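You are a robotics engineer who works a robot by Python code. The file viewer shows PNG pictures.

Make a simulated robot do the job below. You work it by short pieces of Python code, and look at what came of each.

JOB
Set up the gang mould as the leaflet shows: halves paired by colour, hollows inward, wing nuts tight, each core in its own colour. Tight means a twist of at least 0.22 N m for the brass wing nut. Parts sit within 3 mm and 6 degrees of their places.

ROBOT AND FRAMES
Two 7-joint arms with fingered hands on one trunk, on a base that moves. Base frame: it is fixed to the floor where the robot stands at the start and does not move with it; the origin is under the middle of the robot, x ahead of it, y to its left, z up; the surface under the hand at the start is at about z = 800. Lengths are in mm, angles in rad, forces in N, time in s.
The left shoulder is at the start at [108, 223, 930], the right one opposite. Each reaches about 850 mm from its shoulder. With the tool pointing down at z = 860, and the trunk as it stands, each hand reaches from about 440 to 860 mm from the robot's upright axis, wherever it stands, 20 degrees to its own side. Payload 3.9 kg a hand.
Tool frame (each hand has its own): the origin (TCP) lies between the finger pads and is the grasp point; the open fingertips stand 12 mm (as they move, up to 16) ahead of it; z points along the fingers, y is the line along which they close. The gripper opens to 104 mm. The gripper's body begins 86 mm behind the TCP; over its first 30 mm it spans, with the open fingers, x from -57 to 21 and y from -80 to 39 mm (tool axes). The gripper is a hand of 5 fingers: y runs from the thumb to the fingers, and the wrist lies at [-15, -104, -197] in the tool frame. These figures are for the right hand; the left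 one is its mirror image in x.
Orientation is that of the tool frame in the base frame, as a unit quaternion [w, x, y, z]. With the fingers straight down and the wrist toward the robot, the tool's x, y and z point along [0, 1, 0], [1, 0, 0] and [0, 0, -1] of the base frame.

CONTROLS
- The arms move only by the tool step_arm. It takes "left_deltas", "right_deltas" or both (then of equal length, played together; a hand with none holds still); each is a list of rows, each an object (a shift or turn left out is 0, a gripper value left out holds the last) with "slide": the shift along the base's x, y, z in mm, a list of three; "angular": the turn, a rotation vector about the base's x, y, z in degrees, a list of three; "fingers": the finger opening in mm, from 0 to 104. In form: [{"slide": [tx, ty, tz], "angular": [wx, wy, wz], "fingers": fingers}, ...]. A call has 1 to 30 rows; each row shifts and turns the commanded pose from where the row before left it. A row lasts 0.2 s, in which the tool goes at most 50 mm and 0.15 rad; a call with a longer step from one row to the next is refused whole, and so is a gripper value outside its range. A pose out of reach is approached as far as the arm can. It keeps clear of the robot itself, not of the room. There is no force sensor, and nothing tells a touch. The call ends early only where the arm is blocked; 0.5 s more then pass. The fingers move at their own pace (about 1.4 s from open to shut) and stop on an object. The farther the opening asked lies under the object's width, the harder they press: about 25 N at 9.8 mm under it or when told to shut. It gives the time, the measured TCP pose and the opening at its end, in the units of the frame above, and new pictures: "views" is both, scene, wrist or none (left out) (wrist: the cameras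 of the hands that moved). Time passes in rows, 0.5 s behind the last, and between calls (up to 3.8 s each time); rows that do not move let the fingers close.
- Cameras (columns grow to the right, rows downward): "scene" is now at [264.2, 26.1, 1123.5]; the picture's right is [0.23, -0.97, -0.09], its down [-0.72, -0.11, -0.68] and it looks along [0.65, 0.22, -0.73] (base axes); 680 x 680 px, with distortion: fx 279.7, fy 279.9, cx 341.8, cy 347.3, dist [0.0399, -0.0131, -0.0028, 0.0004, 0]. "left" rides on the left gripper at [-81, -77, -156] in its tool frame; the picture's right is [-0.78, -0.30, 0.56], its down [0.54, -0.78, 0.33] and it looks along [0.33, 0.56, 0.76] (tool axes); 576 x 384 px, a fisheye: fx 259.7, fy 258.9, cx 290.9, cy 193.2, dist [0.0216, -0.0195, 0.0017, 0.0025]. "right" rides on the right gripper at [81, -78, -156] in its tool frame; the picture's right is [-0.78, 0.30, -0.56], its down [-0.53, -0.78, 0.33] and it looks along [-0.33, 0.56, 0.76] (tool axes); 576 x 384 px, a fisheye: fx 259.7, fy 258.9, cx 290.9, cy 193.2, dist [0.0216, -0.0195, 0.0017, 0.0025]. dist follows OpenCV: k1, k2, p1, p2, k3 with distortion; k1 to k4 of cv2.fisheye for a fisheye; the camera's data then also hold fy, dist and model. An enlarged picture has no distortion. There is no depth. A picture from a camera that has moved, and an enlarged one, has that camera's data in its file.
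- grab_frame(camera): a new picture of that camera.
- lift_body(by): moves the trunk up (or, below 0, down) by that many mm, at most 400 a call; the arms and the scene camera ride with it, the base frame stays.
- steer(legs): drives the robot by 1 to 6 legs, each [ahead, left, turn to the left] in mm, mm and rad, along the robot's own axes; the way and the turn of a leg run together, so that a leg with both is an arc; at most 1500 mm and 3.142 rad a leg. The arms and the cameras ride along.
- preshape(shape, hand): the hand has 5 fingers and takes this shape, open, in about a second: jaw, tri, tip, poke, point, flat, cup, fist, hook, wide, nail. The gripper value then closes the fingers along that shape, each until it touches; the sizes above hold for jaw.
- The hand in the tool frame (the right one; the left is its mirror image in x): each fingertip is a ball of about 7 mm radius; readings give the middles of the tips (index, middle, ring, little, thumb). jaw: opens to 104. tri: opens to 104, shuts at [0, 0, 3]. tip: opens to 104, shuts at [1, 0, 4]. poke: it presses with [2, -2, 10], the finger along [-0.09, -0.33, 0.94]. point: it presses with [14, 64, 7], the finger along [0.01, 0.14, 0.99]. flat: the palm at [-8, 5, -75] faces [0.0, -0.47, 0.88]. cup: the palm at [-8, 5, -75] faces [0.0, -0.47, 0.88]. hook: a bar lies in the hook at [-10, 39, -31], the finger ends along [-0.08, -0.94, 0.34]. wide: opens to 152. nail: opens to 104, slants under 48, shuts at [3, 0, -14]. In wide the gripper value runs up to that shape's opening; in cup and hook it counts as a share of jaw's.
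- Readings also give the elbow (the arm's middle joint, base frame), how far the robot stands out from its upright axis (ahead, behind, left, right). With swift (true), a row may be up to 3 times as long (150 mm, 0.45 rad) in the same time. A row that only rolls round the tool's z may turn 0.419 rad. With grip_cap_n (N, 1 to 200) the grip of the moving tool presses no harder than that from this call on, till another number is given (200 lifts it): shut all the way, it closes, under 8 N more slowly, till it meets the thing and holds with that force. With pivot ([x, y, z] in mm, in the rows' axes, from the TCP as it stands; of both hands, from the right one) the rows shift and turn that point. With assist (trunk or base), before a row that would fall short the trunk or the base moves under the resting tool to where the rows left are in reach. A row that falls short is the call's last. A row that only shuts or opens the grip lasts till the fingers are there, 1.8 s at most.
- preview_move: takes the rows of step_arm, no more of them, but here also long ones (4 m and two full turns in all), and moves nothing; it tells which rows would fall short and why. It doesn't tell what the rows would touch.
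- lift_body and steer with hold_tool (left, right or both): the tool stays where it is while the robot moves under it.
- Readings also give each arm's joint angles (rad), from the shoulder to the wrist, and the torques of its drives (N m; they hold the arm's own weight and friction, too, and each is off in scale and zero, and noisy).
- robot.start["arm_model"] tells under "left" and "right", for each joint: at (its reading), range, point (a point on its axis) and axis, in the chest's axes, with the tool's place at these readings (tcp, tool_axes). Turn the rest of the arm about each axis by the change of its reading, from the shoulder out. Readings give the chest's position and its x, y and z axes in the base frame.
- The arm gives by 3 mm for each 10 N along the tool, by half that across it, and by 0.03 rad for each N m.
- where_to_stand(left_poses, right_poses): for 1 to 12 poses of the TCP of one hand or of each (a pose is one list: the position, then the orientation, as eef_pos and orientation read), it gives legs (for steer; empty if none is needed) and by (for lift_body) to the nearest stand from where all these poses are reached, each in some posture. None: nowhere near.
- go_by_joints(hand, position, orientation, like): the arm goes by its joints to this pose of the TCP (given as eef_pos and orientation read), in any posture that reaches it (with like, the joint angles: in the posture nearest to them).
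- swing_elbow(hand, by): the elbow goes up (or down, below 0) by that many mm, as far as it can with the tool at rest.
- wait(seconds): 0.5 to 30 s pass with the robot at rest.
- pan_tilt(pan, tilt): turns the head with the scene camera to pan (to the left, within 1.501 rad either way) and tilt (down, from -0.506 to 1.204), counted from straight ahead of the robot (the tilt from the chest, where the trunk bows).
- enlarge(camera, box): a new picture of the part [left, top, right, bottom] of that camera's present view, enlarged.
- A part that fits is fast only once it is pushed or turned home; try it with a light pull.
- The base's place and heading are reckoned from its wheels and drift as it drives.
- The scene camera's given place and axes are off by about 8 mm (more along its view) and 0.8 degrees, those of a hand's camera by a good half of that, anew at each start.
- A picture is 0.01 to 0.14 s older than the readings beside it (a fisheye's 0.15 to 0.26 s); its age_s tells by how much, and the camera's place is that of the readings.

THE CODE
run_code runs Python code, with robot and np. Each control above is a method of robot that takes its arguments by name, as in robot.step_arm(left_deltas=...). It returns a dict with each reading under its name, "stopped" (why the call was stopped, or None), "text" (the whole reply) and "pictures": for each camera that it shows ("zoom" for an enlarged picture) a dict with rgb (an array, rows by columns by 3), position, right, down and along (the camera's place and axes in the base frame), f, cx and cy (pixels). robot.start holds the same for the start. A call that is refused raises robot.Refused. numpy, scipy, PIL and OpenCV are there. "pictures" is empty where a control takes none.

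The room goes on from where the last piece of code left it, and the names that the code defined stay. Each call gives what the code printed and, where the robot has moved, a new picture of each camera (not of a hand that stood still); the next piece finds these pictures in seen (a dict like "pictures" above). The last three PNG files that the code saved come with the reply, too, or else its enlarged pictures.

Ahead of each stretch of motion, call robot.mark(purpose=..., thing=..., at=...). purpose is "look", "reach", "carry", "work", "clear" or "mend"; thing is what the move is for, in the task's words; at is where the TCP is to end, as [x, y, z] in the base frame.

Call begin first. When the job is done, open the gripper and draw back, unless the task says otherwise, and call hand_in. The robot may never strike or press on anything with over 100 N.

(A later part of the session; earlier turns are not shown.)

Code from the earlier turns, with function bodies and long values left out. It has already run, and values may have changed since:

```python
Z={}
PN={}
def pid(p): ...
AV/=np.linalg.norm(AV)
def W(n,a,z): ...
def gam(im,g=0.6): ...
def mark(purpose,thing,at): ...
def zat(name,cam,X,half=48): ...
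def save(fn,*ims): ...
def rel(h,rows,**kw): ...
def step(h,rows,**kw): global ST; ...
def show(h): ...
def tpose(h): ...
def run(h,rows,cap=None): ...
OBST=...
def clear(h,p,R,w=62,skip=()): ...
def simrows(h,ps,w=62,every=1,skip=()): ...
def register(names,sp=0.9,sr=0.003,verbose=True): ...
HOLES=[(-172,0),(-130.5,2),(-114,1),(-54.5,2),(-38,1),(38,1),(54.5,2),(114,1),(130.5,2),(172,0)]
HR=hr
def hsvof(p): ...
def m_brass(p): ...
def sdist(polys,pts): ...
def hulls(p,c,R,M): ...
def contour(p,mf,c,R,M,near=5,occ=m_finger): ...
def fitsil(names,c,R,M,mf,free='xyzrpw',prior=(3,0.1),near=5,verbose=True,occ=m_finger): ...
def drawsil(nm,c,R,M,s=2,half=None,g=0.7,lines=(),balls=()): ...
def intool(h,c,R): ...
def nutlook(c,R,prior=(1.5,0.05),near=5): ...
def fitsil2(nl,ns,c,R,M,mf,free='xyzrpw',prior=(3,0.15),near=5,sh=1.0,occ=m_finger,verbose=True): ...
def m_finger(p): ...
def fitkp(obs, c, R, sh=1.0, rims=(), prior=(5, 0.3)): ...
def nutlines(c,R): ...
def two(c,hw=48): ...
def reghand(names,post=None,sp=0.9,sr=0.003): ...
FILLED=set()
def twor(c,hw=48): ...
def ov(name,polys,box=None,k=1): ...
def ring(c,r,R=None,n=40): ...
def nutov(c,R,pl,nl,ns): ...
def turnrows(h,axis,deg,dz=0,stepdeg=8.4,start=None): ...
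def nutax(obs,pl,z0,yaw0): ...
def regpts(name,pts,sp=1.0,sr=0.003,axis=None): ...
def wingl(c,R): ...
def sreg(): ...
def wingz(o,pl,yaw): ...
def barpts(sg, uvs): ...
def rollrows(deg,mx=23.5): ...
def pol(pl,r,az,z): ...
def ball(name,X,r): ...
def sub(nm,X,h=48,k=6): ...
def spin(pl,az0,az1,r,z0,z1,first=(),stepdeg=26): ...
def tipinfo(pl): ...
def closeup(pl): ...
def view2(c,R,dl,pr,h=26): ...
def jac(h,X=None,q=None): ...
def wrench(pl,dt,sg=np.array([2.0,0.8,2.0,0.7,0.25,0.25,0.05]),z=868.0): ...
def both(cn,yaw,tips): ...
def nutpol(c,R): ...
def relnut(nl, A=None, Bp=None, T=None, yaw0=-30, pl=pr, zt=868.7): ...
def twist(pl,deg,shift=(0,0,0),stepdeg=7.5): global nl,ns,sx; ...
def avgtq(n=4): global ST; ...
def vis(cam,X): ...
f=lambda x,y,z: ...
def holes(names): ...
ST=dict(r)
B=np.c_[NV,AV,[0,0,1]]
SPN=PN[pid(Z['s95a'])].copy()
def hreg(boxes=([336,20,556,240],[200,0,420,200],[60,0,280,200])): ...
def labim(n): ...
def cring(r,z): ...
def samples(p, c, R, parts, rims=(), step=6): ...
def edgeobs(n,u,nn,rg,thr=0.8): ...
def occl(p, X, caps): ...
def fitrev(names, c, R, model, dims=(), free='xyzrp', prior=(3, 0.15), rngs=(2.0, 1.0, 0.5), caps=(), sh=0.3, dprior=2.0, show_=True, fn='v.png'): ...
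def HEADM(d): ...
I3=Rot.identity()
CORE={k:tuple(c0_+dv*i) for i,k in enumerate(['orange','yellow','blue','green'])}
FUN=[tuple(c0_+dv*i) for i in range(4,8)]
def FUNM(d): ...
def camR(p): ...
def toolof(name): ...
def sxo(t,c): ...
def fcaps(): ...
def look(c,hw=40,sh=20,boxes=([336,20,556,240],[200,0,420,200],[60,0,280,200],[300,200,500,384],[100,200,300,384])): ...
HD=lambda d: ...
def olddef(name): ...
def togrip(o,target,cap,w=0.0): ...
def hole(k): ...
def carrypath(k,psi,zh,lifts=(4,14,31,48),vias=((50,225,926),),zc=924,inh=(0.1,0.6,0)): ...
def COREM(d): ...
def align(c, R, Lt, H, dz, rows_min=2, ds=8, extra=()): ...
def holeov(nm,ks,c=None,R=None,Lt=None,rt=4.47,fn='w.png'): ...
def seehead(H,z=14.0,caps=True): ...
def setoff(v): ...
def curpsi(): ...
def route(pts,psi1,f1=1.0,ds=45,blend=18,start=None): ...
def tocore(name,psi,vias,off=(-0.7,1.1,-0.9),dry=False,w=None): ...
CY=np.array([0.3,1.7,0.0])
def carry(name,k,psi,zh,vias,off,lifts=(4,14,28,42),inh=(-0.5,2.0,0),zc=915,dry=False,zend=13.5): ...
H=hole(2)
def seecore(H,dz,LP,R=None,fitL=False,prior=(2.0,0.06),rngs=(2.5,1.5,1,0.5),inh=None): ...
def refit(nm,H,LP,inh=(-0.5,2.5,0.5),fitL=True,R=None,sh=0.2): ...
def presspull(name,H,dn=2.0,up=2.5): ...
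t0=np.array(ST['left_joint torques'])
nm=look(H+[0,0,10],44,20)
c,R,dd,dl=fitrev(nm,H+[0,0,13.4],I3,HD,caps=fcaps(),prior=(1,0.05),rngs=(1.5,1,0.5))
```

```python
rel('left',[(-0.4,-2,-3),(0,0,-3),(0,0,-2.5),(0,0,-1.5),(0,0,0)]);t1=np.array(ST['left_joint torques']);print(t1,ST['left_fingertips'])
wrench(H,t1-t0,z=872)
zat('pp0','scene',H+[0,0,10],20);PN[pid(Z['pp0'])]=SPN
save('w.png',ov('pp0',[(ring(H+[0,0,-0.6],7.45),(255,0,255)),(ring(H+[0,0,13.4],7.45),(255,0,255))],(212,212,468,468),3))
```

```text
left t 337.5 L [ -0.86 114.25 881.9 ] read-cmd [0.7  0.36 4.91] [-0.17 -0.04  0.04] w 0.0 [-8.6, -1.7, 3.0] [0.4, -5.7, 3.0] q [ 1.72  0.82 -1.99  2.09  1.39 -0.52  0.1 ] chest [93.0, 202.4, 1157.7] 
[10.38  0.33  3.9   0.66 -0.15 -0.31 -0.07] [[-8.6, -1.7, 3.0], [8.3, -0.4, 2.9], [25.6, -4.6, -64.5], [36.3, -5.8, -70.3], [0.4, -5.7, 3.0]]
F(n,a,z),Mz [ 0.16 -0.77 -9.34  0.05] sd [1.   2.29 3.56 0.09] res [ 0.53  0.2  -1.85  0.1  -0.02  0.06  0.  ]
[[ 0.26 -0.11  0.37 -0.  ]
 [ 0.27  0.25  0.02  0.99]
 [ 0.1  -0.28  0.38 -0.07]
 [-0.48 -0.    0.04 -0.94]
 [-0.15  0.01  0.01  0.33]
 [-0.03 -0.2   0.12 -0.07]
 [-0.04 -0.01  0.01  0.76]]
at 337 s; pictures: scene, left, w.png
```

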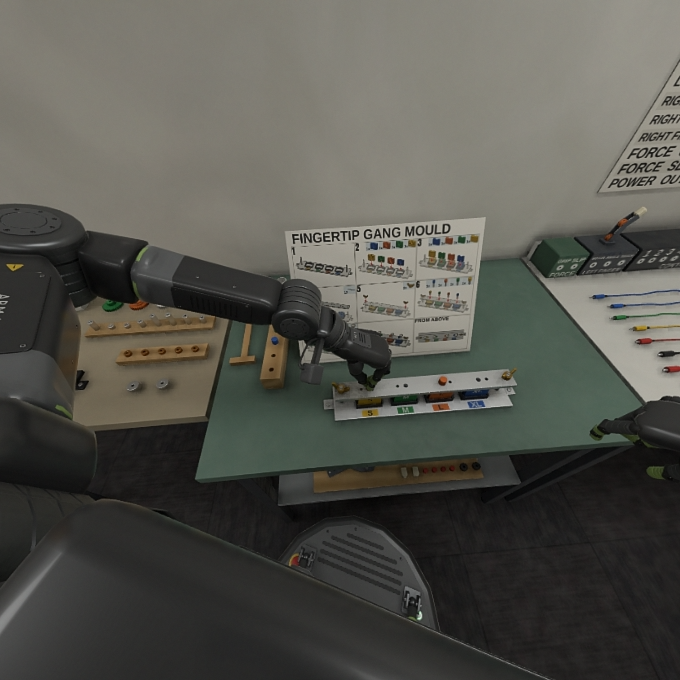

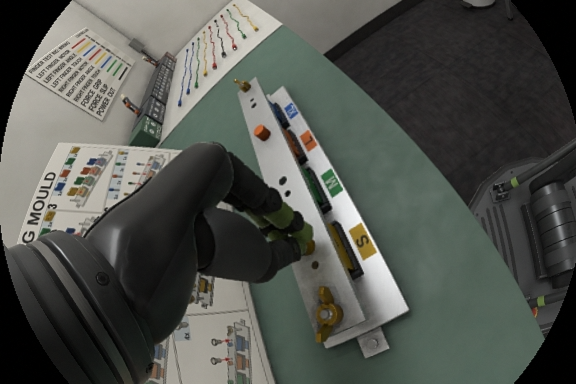

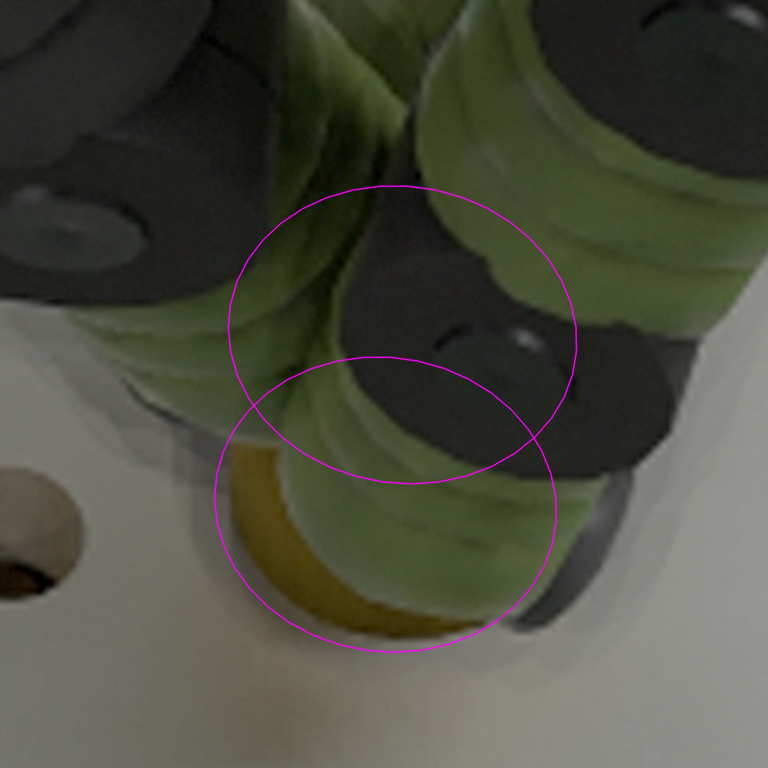

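```python
step('left',[{'slide':[0,0,5.0]},{'slide':[0,0,2.0],'fingers':20.0},{'slide':[0,0,0]},{'slide':[float(x) for x in AV*0.8+[0,0,-6]]},{'slide':[0,0,-5.5]},{'fingers':6.5}],grip_cap_n=6);show('left')
zat('pp0','scene',H+[0,0,10],20);t0=np.array(ST['left_joint torques'])
rel('left',[(0,0,1.2),(0,0,1.3),(0,0,0)]);t1=np.array(ST['left_joint torques']);print(t0,t1)
zat('pp1','scene',H+[0,0,10],20)
for n in ('pp0','pp1'):PN[pid(Z[n])]=SPN
save('w.png',*[ov(n,[(ring(H+[0,0,-0.6],7.45),(255,0,255)),(ring(H+[0,0,13.4],7.45),(255,0,255))],(212,212,468,468),3) for n in ('pp0','pp1')])
```

```text
left t 339.9 L [ -0.2  115.87 871.  ] read-cmd [ 1.48  1.07 -1.49] [0.07 0.05 0.04] w 9.8 [-7.4, 9.2, 3.0] [-0.4, -7.4, 0.8] q [ 1.7   0.82 -1.99  2.07  1.37 -0.52  0.1 ] chest [93.7, 203.7, 1158.5] 
left t 341.0 L [  1.05 115.65 873.4 ] read-cmd [ 2.68  0.67 -1.59] [0.07 0.05 0.04] w 6.9 [-8.0, 9.1, 3.5] [-0.2, -10.1, 1.9] q [ 1.7   0.82 -1.99  2.08  1.38 -0.52  0.1 ] chest [93.8, 203.7, 1158.6] 
[12.54  0.15  8.46  1.54 -0.03  0.61  0.  ] [13.25  0.19  8.96  1.51 -0.01  0.64  0.01]
at 341 s; pictures: scene, left, w.png
```

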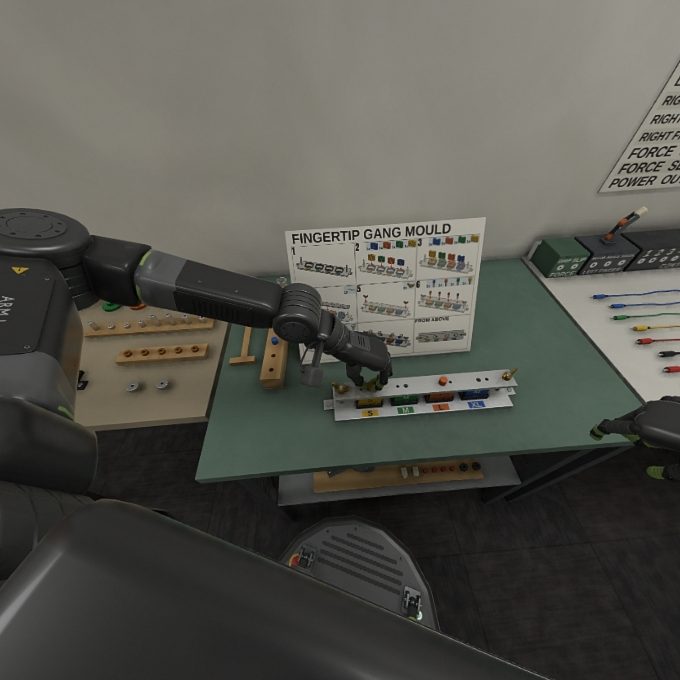

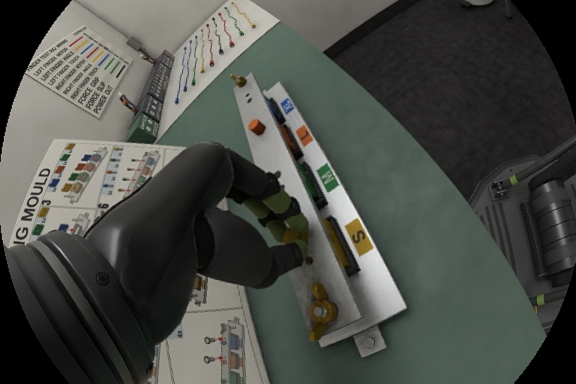

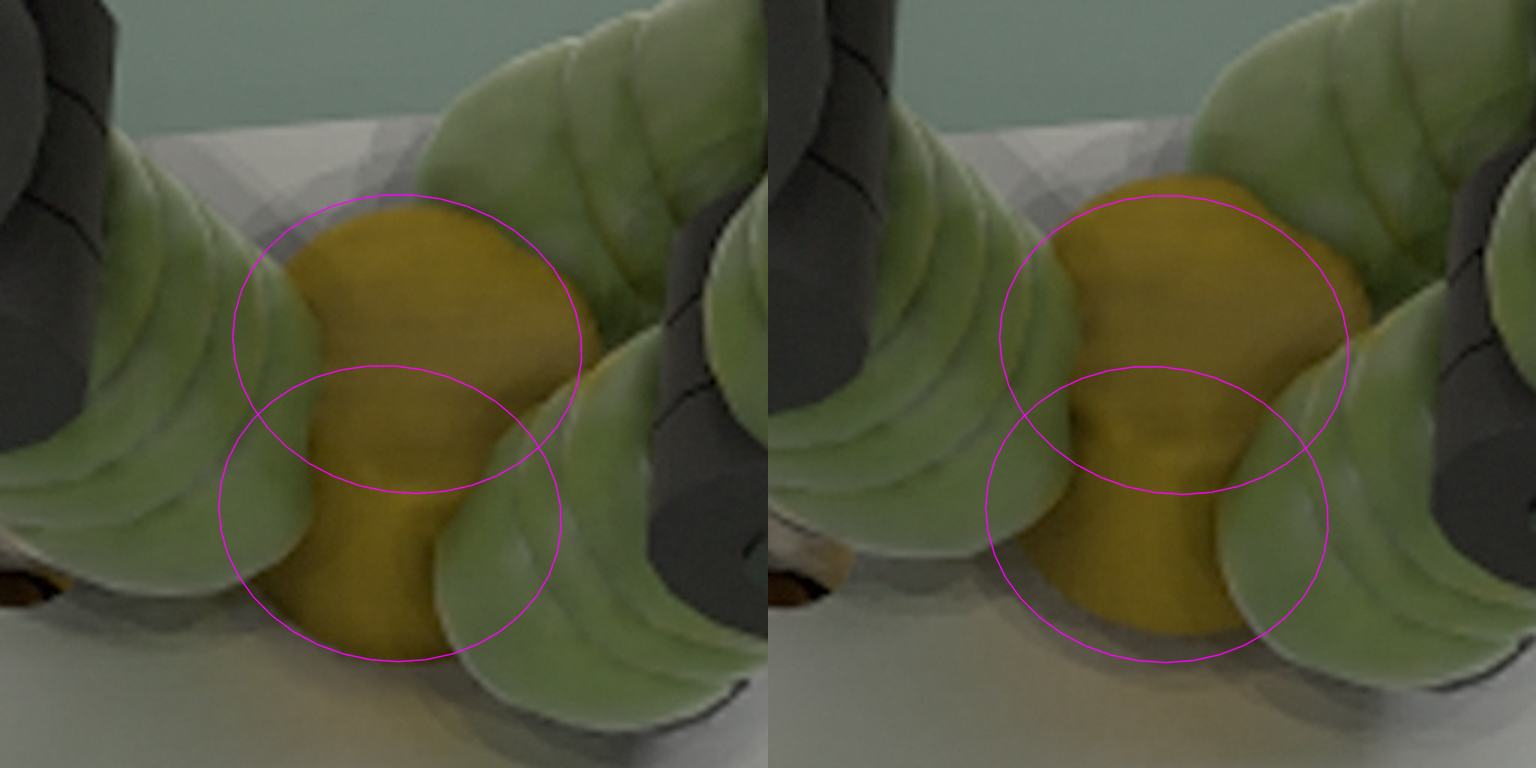

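```python
def release(name,H,w=30.0,dz0=0.0,up=(2,10,18)):
    mark('clear',name,H+[0,0,45])
    rows=([{'slide':[0,0,dz0]}] if dz0 else [])+[{'slide':[0,0,0],'fingers':w},{'slide':[0,0,0]}]+[{'slide':[0,0,float(u)]} for u in up]
    step('left',rows);show('left')
def checkhead(H):
    zat('ck','scene',H+[0,0,10],20);zat('ck_x','scene',W(120,0,880),100);zat('ck_y','scene',W(0,0,830),75);PN[pid(Z['ck'])]=SPN;register(['ck_x','ck_y','ck'])
    c,R,dd,dl=fitrev(['ck'],H+[0,0,13.4],I3,HD,free='yz',caps=fcaps(),prior=(1.5,0.05),rngs=(1.5,1,0.5),fn='ck.png');print('  head top - hole',((c-H)@B).round(2))
release('yellow core',H,dz0=-2.3)
checkhead(H)
OBST['cS']=([-8,106,858],[8,122,872])
tocore('blue',-70,[(42,180,915),(105,312,912)],dry=True)
```

```text
left t 343.2 L [ -0.18 115.06 902.7 ] read-cmd [1.38 0.27 0.01] [0.07 0.05 0.04] w 31.7 [-8.7, 22.3, 4.0] [-0.4, -23.2, 3.2] q [ 1.76  0.83 -1.95  2.1   1.46 -0.57  0.08] chest [93.5, 203.7, 1158.6] 
  reg scene pts 39 edges 108 corr [-0.07 -0.49  0.37 -0.12 -0.   -0.14] med 0.1
  rev L [ -0.19 113.06 870.37] tilt n,a [0. 0.] dims [] dl [0. 0. 0.] inl [(74, 74)]
  head top - hole [ 0.11 -0.71 12.17]
[ -2. 116. 902.] q [ 1.75  0.83 -1.95  2.1   1.45 -0.57  0.08] m 0.41 {'nutL': 17, 'cS': 22, 'bar': 30}
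[  9. 132. 905.] q [ 1.77  0.88 -1.96  2.1   1.49 -0.59  0.05] m 0.41 {'nutL': 15, 'cS': 23, 'bar': 34}
[ 31. 165. 912.] q [ 1.81  0.97 -1.97  2.1   1.56 -0.64 -0.02] m 0.42 {'nutL': 24, 'cS': 41, 'bar': 43}
[ 51. 199. 915.] q [ 1.83  1.07 -1.98  2.09  1.6  -0.68 -0.09] m 0.42 {'nutL': 40, 'bar': 54, 'moulds': 73}
[ 68. 235. 914.] q [ 1.84  1.17 -1.99  2.08  1.64 -0.7  -0.17] m 0.43 {'nutL': 59, 'leaf': 59, 'cores': 66}
[ 86. 272. 913.] q [ 1.85  1.27 -1.99  2.05  1.69 -0.72 -0.25] m 0.46 {'leaf': 43, 'cores': 46, 'rack': 60}
[105. 307. 912.] q [ 1.85  1.35 -1.99  2.    1.74 -0.75 -0.33] m 0.51 {'cores': 42, 'leaf': 44, 'rack': 59}
[141. 319. 904.] q [ 1.82  1.31 -1.99  1.87  1.82 -0.74 -0.44] m 0.58 {'leaf': 29, 'cores': 35, 'rack': 51}
[157. 323. 901.] q [ 1.81  1.29 -1.99  1.8   1.86 -0.73 -0.48] m 0.58 {'leaf': 23, 'cores': 32, 'rack': 48}
[157. 323. 883.] q [ 1.77  1.28 -2.    1.79  1.86 -0.68 -0.5 ] m 0.57 {'cores': 14, 'leaf': 21, 'rack': 30}
[157. 323. 868.] q [ 1.74  1.26 -2.01  1.78  1.86 -0.65 -0.52] m 0.55 {'cores': 2, 'rack': 15, 'leaf': 18}
[157. 323. 861.] q [ 1.73  1.26 -2.02  1.77  1.86 -0.63 -0.53] m 0.55 {'cores': 0, 'rack': 8, 'leaf': 17}
at 343 s; pictures: scene, left, ck.png
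```

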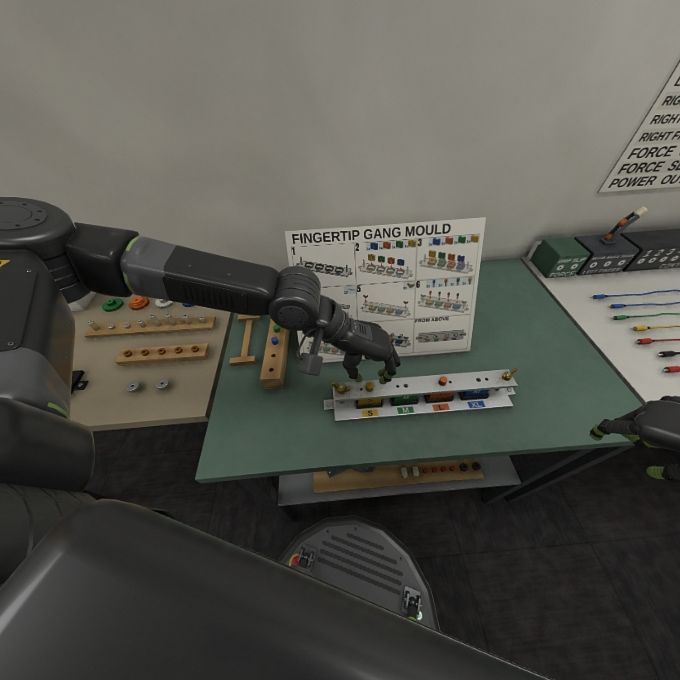

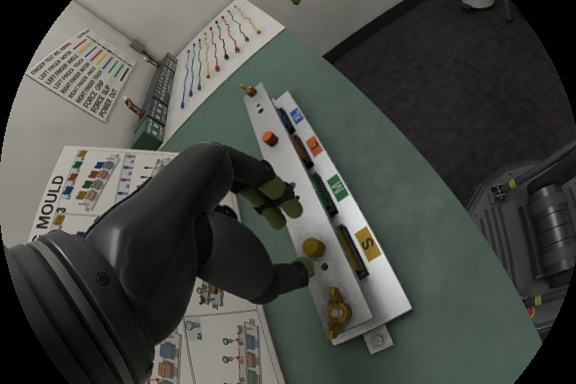

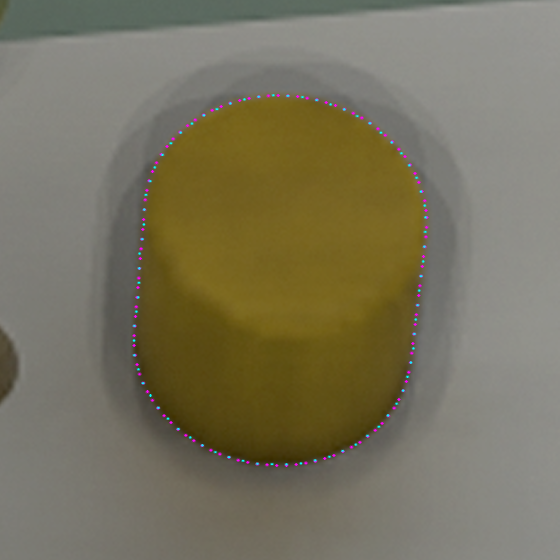

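```python
import inspect
print(OBST);print(CORE,FUN,FILLED,HOLES,HR,CY)
tocore('blue',-70,[(42,180,915),(105,312,912)],dry=True)
```

```text
{'rack': ([54, 288, 790], [377, 348, 842]), 'fun': ([224, 298, 840], [372, 331, 877]), 'cores': ([68, 310, 840], [202, 330, 859]), 'moulds': ([-17, -139, 800], [17, 139, 851]), 'wall': ([462, -900, 0], [600, 900, 2000]), 'guss': ([200, -70, 800], [302, 175, 1000]), 'table': ([-130, -500, 700], [470, 455, 800.6]), 'bar': ([-20, -186, 850], [20, 186, 859]), 'nutL': ([-19, 153, 850], [19, 191, 878]), 'nutR': ([-19, -191, 850], [19, -153, 878]), 'cL': ([-8, -46, 858], [8, -30, 872]), 'cS': ([-8, 106, 858], [8, 122, 872])}
{'orange': (np.float64(77.71), np.float64(324.79)), 'yellow': (np.float64(117.66999999999999), np.float64(322.96000000000004)), 'blue': (np.float64(157.63), np.float64(321.13)), 'green': (np.float64(197.58999999999997), np.float64(319.3))} [(np.float64(237.55), np.float64(317.47)), (np.float64(277.51), np.float64(315.64000000000004)), (np.float64(317.46999999999997), np.float64(313.81)), (np.float64(357.43), np.float64(311.98))] {2, 5} [(-172, 0), (-130.5, 2), (-114, 1), (-54.5, 2), (-38, 1), (38, 1), (54.5, 2), (114, 1), (130.5, 2), (172, 0)] [ 4.49  4.82  3.32 17.03] [0.3 1.7 0. ]
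[ -2. 116. 902.] q [ 1.75  0.83 -1.95  2.1   1.45 -0.57  0.08] m 0.41 {'nutL': 17, 'cS': 22, 'bar': 30}
[  9. 132. 905.] q [ 1.77  0.88 -1.96  2.1   1.49 -0.59  0.05] m 0.41 {'nutL': 15, 'cS': 23, 'bar': 34}
[ 31. 165. 912.] q [ 1.81  0.97 -1.97  2.1   1.56 -0.64 -0.02] m 0.42 {'nutL': 24, 'cS': 41, 'bar': 43}
[ 51. 199. 915.] q [ 1.83  1.07 -1.98  2.09  1.6  -0.68 -0.09] m 0.42 {'nutL': 40, 'bar': 54, 'moulds': 73}
[ 68. 235. 914.] q [ 1.84  1.17 -1.99  2.08  1.64 -0.7  -0.17] m 0.43 {'nutL': 59, 'leaf': 59, 'cores': 66}
[ 86. 272. 913.] q [ 1.85  1.27 -1.99  2.05  1.69 -0.72 -0.25] m 0.46 {'leaf': 43, 'cores': 46, 'rack': 60}
[105. 307. 912.] q [ 1.85  1.35 -1.99  2.    1.74 -0.75 -0.33] m 0.51 {'cores': 42, 'leaf': 44, 'rack': 59}
[141. 319. 904.] q [ 1.82  1.31 -1.99  1.87  1.82 -0.74 -0.44] m 0.58 {'leaf': 29, 'cores': 35, 'rack': 51}
[157. 323. 901.] q [ 1.81  1.29 -1.99  1.8   1.86 -0.73 -0.48] m 0.58 {'leaf': 23, 'cores': 32, 'rack': 48}
[157. 323. 883.] q [ 1.77  1.28 -2.    1.79  1.86 -0.68 -0.5 ] m 0.57 {'cores': 14, 'leaf': 21, 'rack': 30}
[157. 323. 868.] q [ 1.74  1.26 -2.01  1.78  1.86 -0.65 -0.52] m 0.55 {'cores': 2, 'rack': 15, 'leaf': 18}
[157. 323. 861.] q [ 1.73  1.26 -2.02  1.77  1.86 -0.63 -0.53] m 0.55 {'cores': 0, 'rack': 8, 'leaf': 17}
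at 343 s; pictures: none, as the robot has not moved
```

```python
top,o=tocore('blue',-70,[(42,180,915),(105,312,912)])
```

```text
left t 346.5 L [159.95 320.05 861.2 ] read-cmd [ 2.23 -1.83 -0.7 ] [-0.25  0.21 -0.08] w 31.7 [-8.7, 22.3, 4.0] [-0.4, -23.2, 3.2] q [ 1.72  1.25 -2.01  1.77  1.87 -0.63 -0.53] chest [94.0, 203.4, 1161.8] 
  reghand pts 43 holes 5 [ 1.27 -3.2   0.51  2.45  1.52 -1.22] med 0.08
  reg scene pts 46 edges 106 corr [-0.04 -0.42  0.37 -0.14 -0.01 -0.15] med 0.1
  tcp [158.13 321.71 860.64] OFF [ 0.7  0.2 -1.3]
  rev L [157.59 320.98 857.21] tilt n,a [0. 0.] dims [] dl [0.2  0.09 0.25] inl [(88, 88), (65, 65)]
in tool [-0.53  0.44  3.19]
at 347 s; pictures: scene, left, v.png
```

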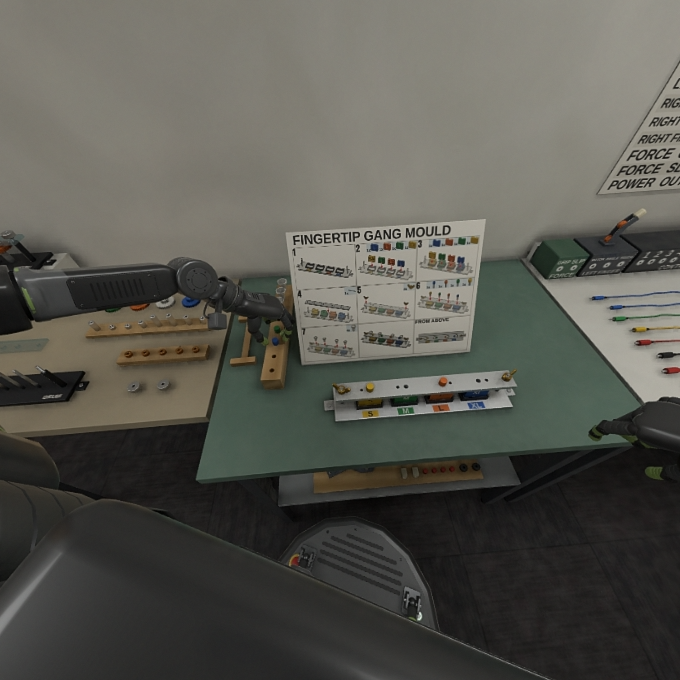

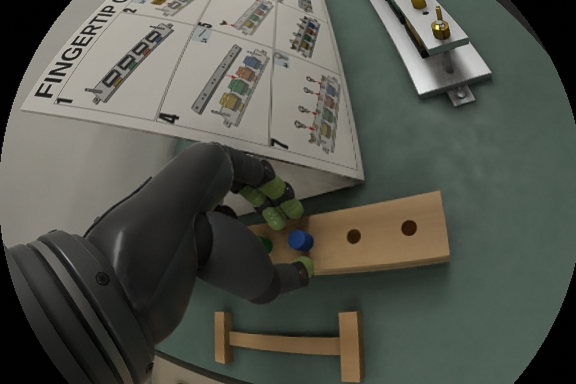

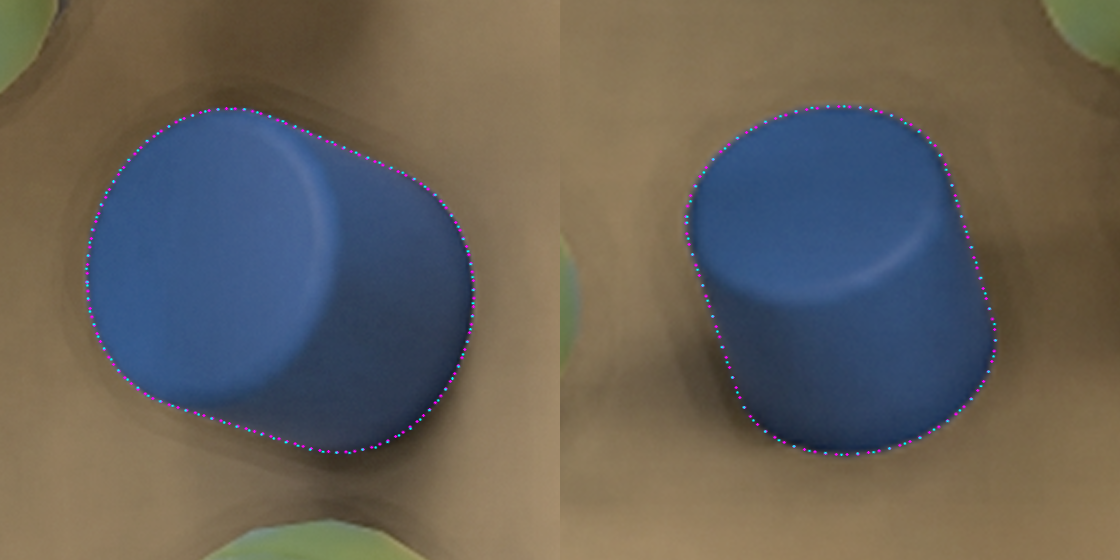

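```python
togrip(o,CY,8,5.5)
nm=look(top);c,R,dd,dl=fitrev(nm,top,I3,HD,free='xyz',caps=fcaps(),prior=(0.7,0.1))
p,Rt=tpose('left');print('in tool',Rt.inv().apply(c+dl-p))
carry('blue core',7,-122,858.2+14+32+8,((88,292,922),(42,190,926),(36,-40,922)),off=(0.7,1.8,-1.2),lifts=(4,14,30,48),dry=True)
```

```text
left t 348.1 L [156.43 322.55 858.1 ] read-cmd [ 0.2   0.11 -0.6 ] [-0.25  0.21 -0.08] w 9.3 [-9.1, 10.5, 4.2] [-0.1, -12.4, 2.9] q [ 1.71  1.26 -2.01  1.77  1.86 -0.62 -0.53] chest [93.9, 203.3, 1161.9] 
  reghand pts 42 holes 5 [ 0.98 -3.16  0.67  1.51  0.44  0.36] med 0.07
  reg scene pts 46 edges 107 corr [-0.04 -0.48  0.38 -0.15 -0.01 -0.17] med 0.09
  tcp [155.95 322.62 857.22] OFF [-0.3  0.2 -1.5]
  rev L [157.41 321.71 856.96] tilt n,a [0. 0.] dims [] dl [ 0.13 -0.08  0.1 ] inl [(15, 15), (21, 21)]
in tool [1.18 1.45 0.17]
[156. 323. 857.] q [ 1.7   1.26 -2.01  1.77  1.86 -0.61 -0.54] m 0.55 {'fun': 16, 'leaf': 22, 'table': 46}
[156. 323. 861.] q [ 1.71  1.26 -2.01  1.77  1.86 -0.62 -0.54] m 0.56 {'fun': 18, 'leaf': 22, 'table': 50}
[156. 323. 871.] q [ 1.73  1.27 -2.    1.78  1.86 -0.65 -0.52] m 0.56 {'leaf': 25, 'fun': 26, 'table': 60}
[156. 323. 887.] q [ 1.76  1.28 -1.99  1.8   1.86 -0.69 -0.51] m 0.58 {'leaf': 29, 'fun': 40, 'table': 76}
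[156. 323. 905.] q [ 1.8   1.29 -1.97  1.81  1.86 -0.73 -0.49] m 0.59 {'leaf': 31, 'fun': 57, 'table': 94}
[138. 315. 909.] q [ 1.81  1.31 -1.98  1.87  1.84 -0.74 -0.46] m 0.59 {'leaf': 32, 'fun': 68, 'table': 98}
[104. 299. 918.] q [ 1.84  1.32 -1.98  1.99  1.79 -0.76 -0.41] m 0.53 {'leaf': 40, 'fun': 96, 'table': 106}
[ 78. 271. 923.] q [ 1.85  1.28 -1.98  2.06  1.76 -0.76 -0.35] m 0.46 {'leaf': 55, 'nutL': 92, 'guss': 95}
[ 62. 235. 924.] q [ 1.84  1.18 -1.97  2.07  1.74 -0.73 -0.3 ] m 0.44 {'nutL': 61, 'leaf': 70, 'bar': 76}
[ 46. 199. 926.] q [ 1.84  1.07 -1.96  2.08  1.72 -0.71 -0.25] m 0.44 {'nutL': 44, 'bar': 61, 'cS': 82}
[ 41. 161. 925.] q [ 1.82  0.94 -1.94  2.02  1.74 -0.7  -0.26] m 0.49 {'nutL': 41, 'cS': 57, 'bar': 59}
[ 40. 121. 925.] q [ 1.79  0.81 -1.91  1.93  1.79 -0.7  -0.3 ] m 0.58 {'nutL': 44, 'cS': 50, 'bar': 57}
[ 39.  82. 924.] q [ 1.76  0.68 -1.88  1.83  1.85 -0.71 -0.37] m 0.69 {'cS': 52, 'bar': 56, 'moulds': 65}
[ 38.  43. 923.] q [ 1.72  0.56 -1.84  1.7   1.91 -0.75 -0.46] m 0.73 {'bar': 55, 'moulds': 63, 'cS': 69}
[ 36.   4. 923.] q [ 1.69  0.43 -1.79  1.56  1.97 -0.8  -0.55] m 0.77 {'cL': 49, 'bar': 54, 'moulds': 62}
[ 35. -36. 922.] q [ 1.65  0.3  -1.75  1.4   2.02 -0.86 -0.66] m 0.71 {'cL': 44, 'bar': 53, 'moulds': 61}
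[ 21. -72. 922.] q [ 1.63  0.18 -1.72  1.28  2.05 -0.91 -0.74] m 0.58 {'cL': 44, 'bar': 52, 'moulds': 60}
[   4. -107.  922.] q [ 1.61  0.05 -1.7   1.14  2.07 -0.96 -0.82] m 0.45 {'nutR': 45, 'bar': 52, 'moulds': 60}
[   0. -114.  912.] q [ 1.59  0.02 -1.7   1.1   2.07 -0.96 -0.84] m 0.43 {'nutR': 33, 'bar': 42, 'moulds': 50}
at 348 s; pictures: scene, left, v.png
```

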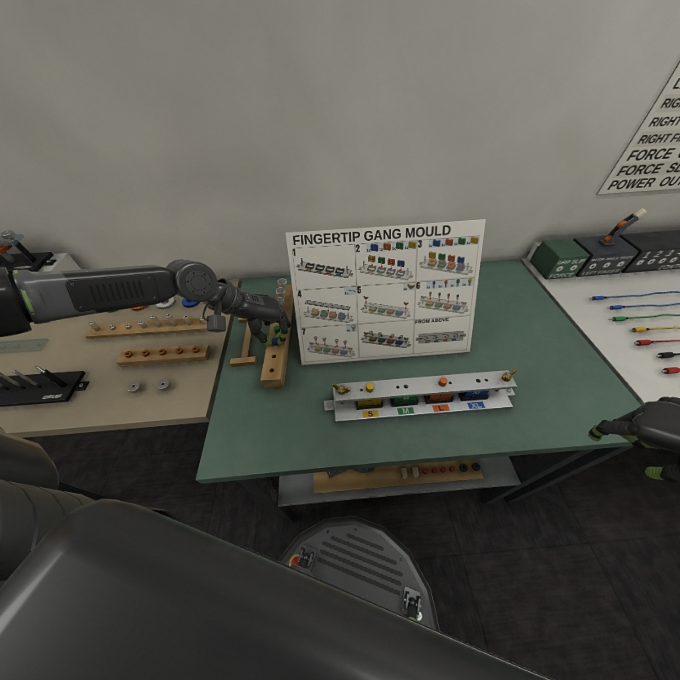

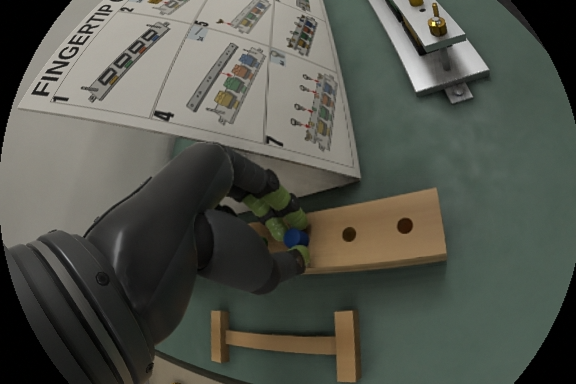

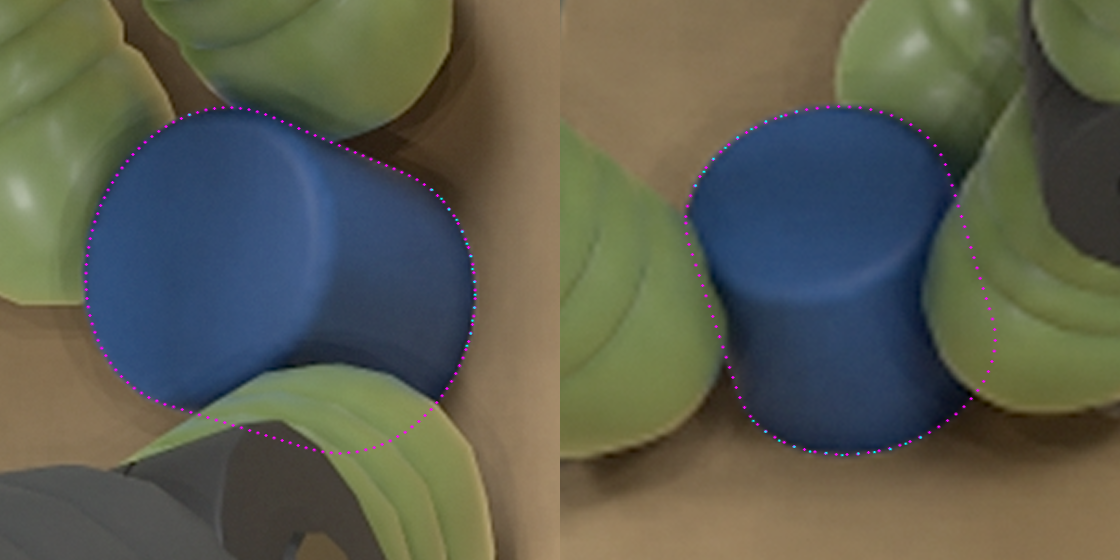

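```python
H=hole(7)
carry('blue core',7,-122,858.2+14+32+8,((88,292,922),(42,190,926),(36,-40,922)),off=(0.7,1.8,-1.2),lifts=(4,14,30,48),inh=(0.5,1.8,0))
nm=look(H+[0,0,22],60,30)
c,R,LP=refit(nm,H,32,inh=(0.5,2.0,0.3))
```

```text
left t 352.8 L [   1.28 -111.41  914.4 ] read-cmd [2.1  2.55 1.  ] [0.36 0.46 0.25] w 10.4 [-7.8, 10.1, 4.4] [0.1, -11.5, 1.8] q [ 1.61  0.04 -1.7   1.13  2.07 -0.96 -0.82] chest [93.5, 201.1, 1157.3] 
  reghand pts 2 holes 3 [ 0.   -0.89  0.43  0.16  0.62  0.5 ] med 0.08
  reg scene pts 28 edges 125 corr [ 0.01 -0.48  0.47 -0.08 -0.01 -0.05] med 0.11
  tcp [   1.82 -111.5   913.82] OFF [2.2 2.7 0.4]
  rev L [   0.13 -113.93  913.73] tilt n,a [-0.2 -1.6] dims [33.05] dl [-0.02  0.06 -0.03] inl [(30, 30), (49, 51)]
  tip-hole [0.56 1.64 8.5 ] in tool [-0.22  2.92  0.1 ]
at 353 s; pictures: scene, left, v.png
```

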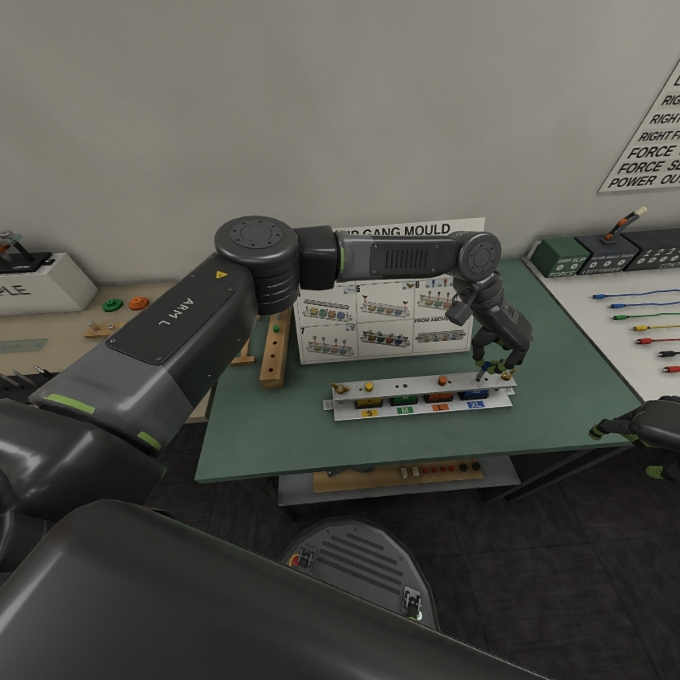

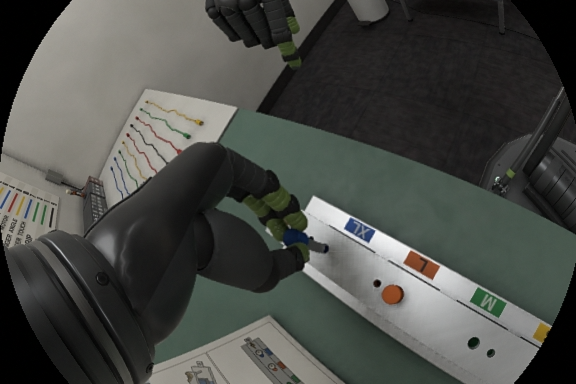

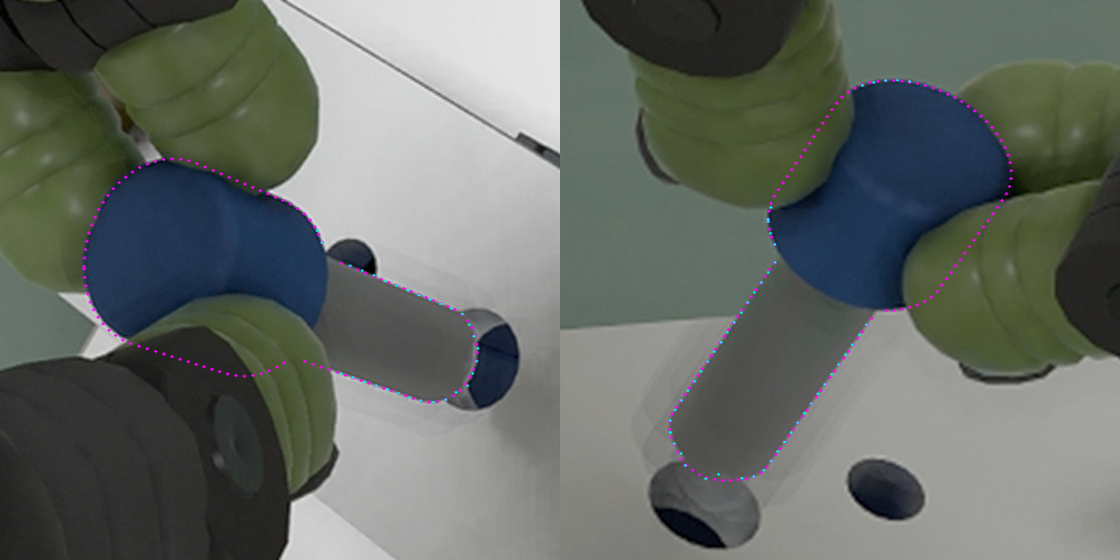

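```python
run('left',align(c,R,14+LP,H,3.2,ds=5)+[{'slide':[0,0,0]}])
nm=look(H+[0,0,20],58,28)
c,R,LP=refit(nm,H,LP,inh=(-0.2,2.9,0.1),fitL=False);holeov(nm,[7,8])
```

```text
tip off [0.56 1.64 5.3 ] tilt 1.7
left t 353.6 L [   0.45 -111.94  907.1 ] read-cmd [ 1.6   2.39 -0.94] [0.51 0.39 0.2 ] w 10.5 [-7.8, 10.1, 4.4] [0.2, -11.4, 2.5] q [ 1.59  0.05 -1.7   1.15  2.06 -0.93 -0.82] chest [93.5, 201.0, 1157.2] 
  reghand pts 1 holes 2 [-0.    0.05 -0.39  0.12 -0.08 -1.21] med 0.07
  reg scene pts 26 edges 123 corr [-0.04 -0.56  0.77 -0.11 -0.01 -0.09] med 0.11
  tcp [   0.32 -111.07  907.95] OFF [ 1.1  3.5 -0.1]
  rev L [  -1.08 -115.04  907.08] tilt n,a [-0.3 -0.4] dims [33.05] dl [ 0.1   0.17 -0.09] inl [(27, 28), (47, 49)]
  tip-hole [-0.57 -0.46  1.83] in tool [0.85 3.89 1.03]
at 354 s; pictures: scene, left, v.png, w.png
```

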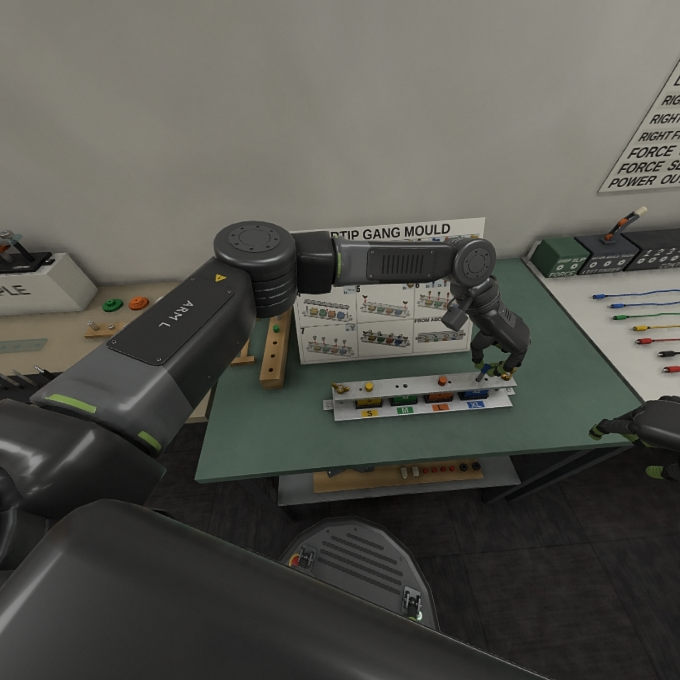

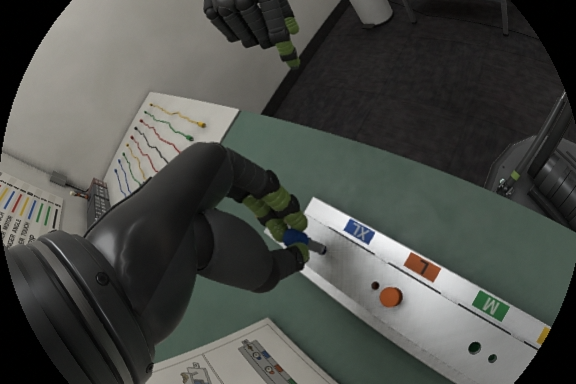

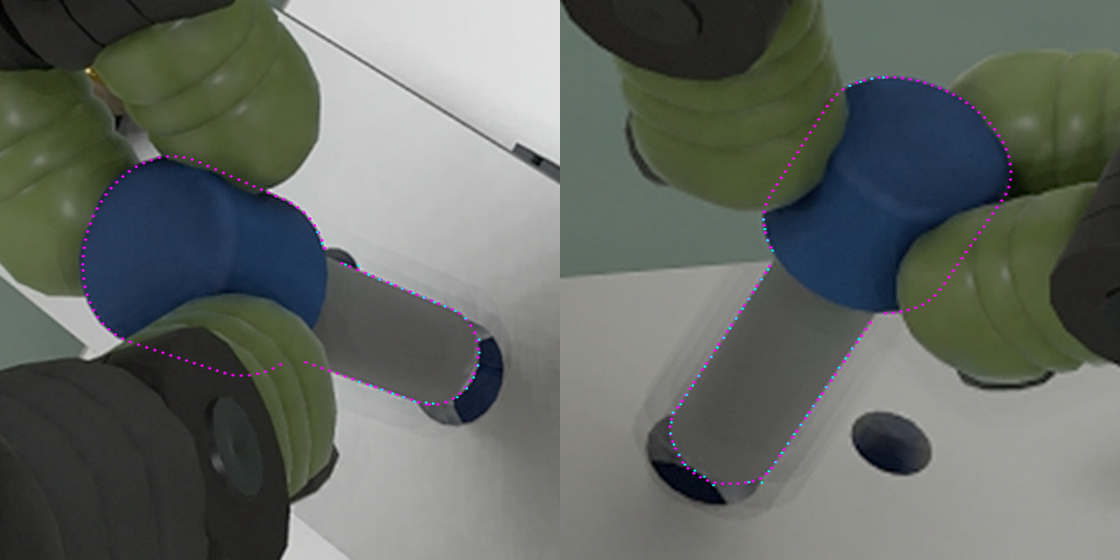

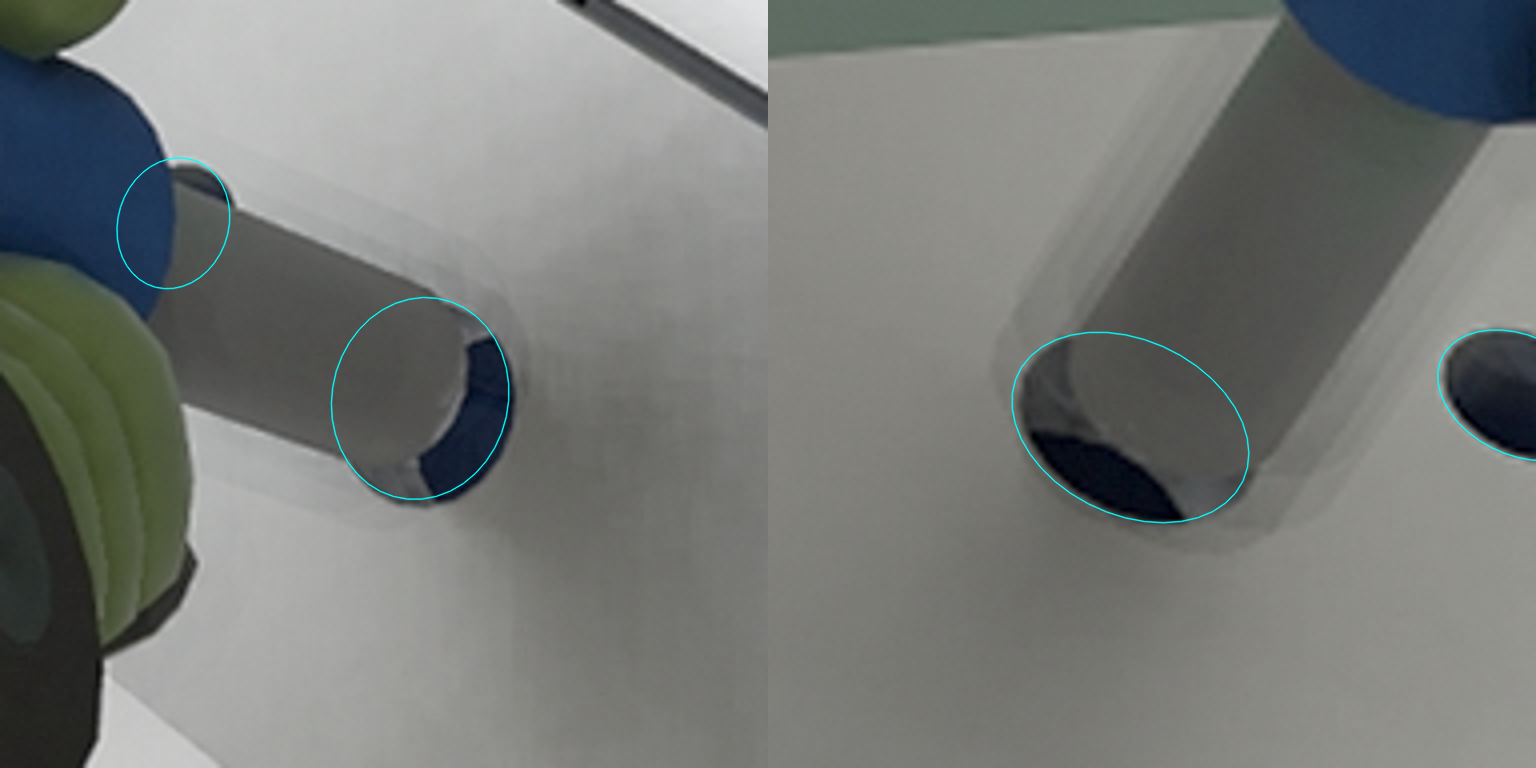

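```python
rel('left',[(0.7,0.7,0),(0,0,-1.5),(0,0,-3),(0,0,-4),(0,0,-4),(0,0,0)])
nm,c=seehead(H,z=14+LP-10.5)
```

```text
left t 355.1 L [   0.98 -112.06  894.  ] read-cmd [ 1.31  1.6  -1.54] [0.04 0.44 0.24] w 9.4 [-9.0, 8.4, 2.9] [0.4, -10.4, 2.7] q [ 1.56  0.06 -1.7   1.14  2.05 -0.91 -0.84] chest [93.5, 200.9, 1157.2] 
  reghand pts 1 holes 2 [-0.15  0.48 -0.29  0.85  0.17 -0.3 ] med 0.08
  reg scene pts 23 edges 111 corr [-0.03 -0.55  0.64 -0.02  0.02  0.05] med 0.13
  tcp [   0.67 -111.17  893.62] OFF [ 0.7  2.7 -1.9]
  rev L [  -0.24 -114.23  894.55] tilt n,a [0. 0.] dims [] dl [-0.28  0.17 -0.12] inl [(9, 9), (5, 9)]
  head bottom over bar 22.34 in tool [ 0.52  3.15 -0.73]
at 355 s; pictures: scene, left, v.png
```

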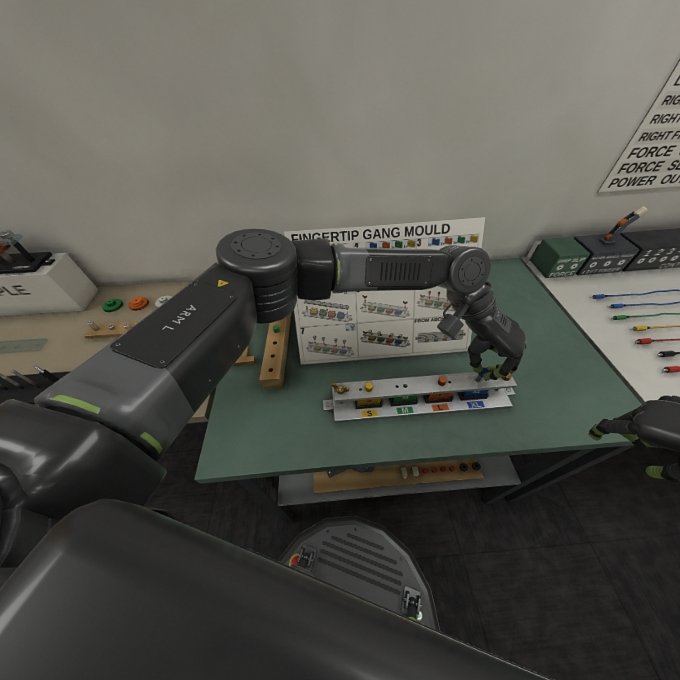

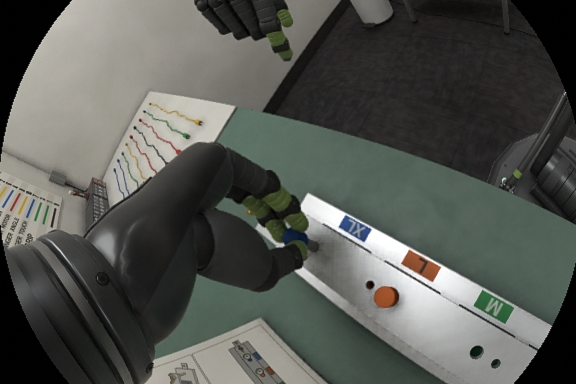

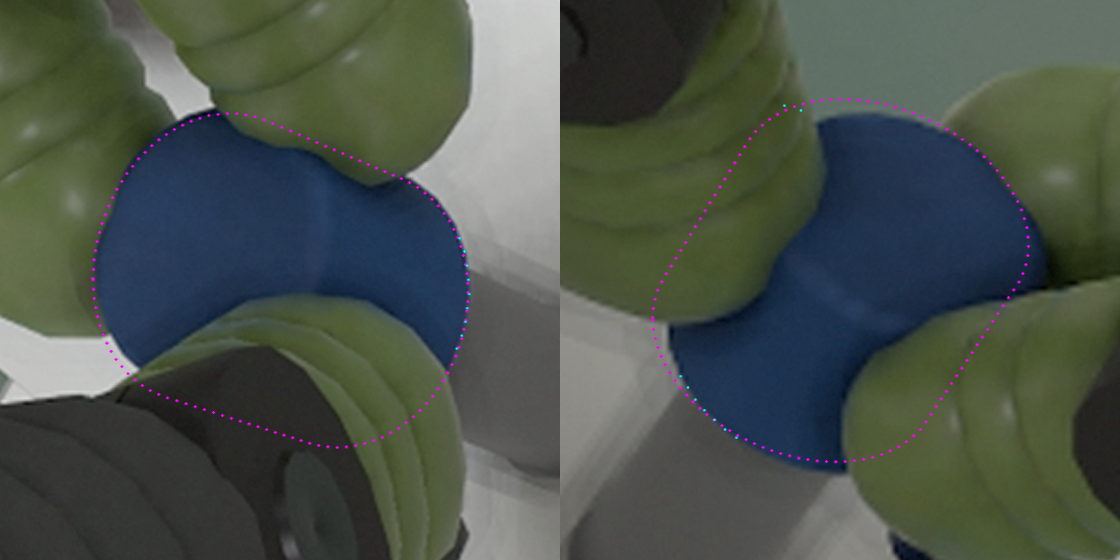

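```python
p,Rt=tpose('left')
simrows('left',[(p+[0,0,-21.5],Rt)],w=12,skip=('bar',));simrows('left',[(p+[0,0,-21.5],Rt)],w=30,skip=('bar',))
o_=clear('left',p+[0,0,-21.5],Rt,30)
assert o_['nutR']>4
rel('left',[(0,0.4,-5),(0,0.2,-7),(0,0,-6),(0,0,-2.8),(0,0,0)])
nm,c=seehead(H,z=14.5)
```

```text
[   1. -111.  872.] q [ 1.52  0.05 -1.71  1.12  2.04 -0.9  -0.88] m 0.45 {'moulds': 10, 'nutR': 15, 'cL': 41}
[   1. -111.  872.] q [ 1.52  0.05 -1.71  1.12  2.04 -0.9  -0.88] m 0.45 {'moulds': 10, 'nutR': 14, 'cL': 35}
left t 356.2 L [   1.35 -112.51  872.8 ] read-cmd [ 1.52  0.51 -1.94] [0.04 0.44 0.24] w 9.0 [-8.5, 8.6, 4.6] [1.4, -10.0, 2.4] q [ 1.52  0.05 -1.7   1.12  2.03 -0.9  -0.86] chest [93.3, 200.9, 1157.2] 
  reghand pts 0 holes 2 [-0.39  1.75  0.29  0.7   0.26 -1.57] med 0.07
  reg scene pts 21 edges 118 corr [ 0.08 -0.76  0.92  0.04  0.02  0.15] med 0.12
  tcp [   1.13 -110.67  873.28] OFF [ 1.2  2.6 -1.5]
  rev L [  -0.24 -114.23  874.51] tilt n,a [0. 0.] dims [] dl [ 0.05 -0.19  0.13] inl [(8, 8), (12, 15)]
  head bottom over bar 2.31 in tool [ 0.88  3.9  -1.26]
at 356 s; pictures: scene, left, v.png
```

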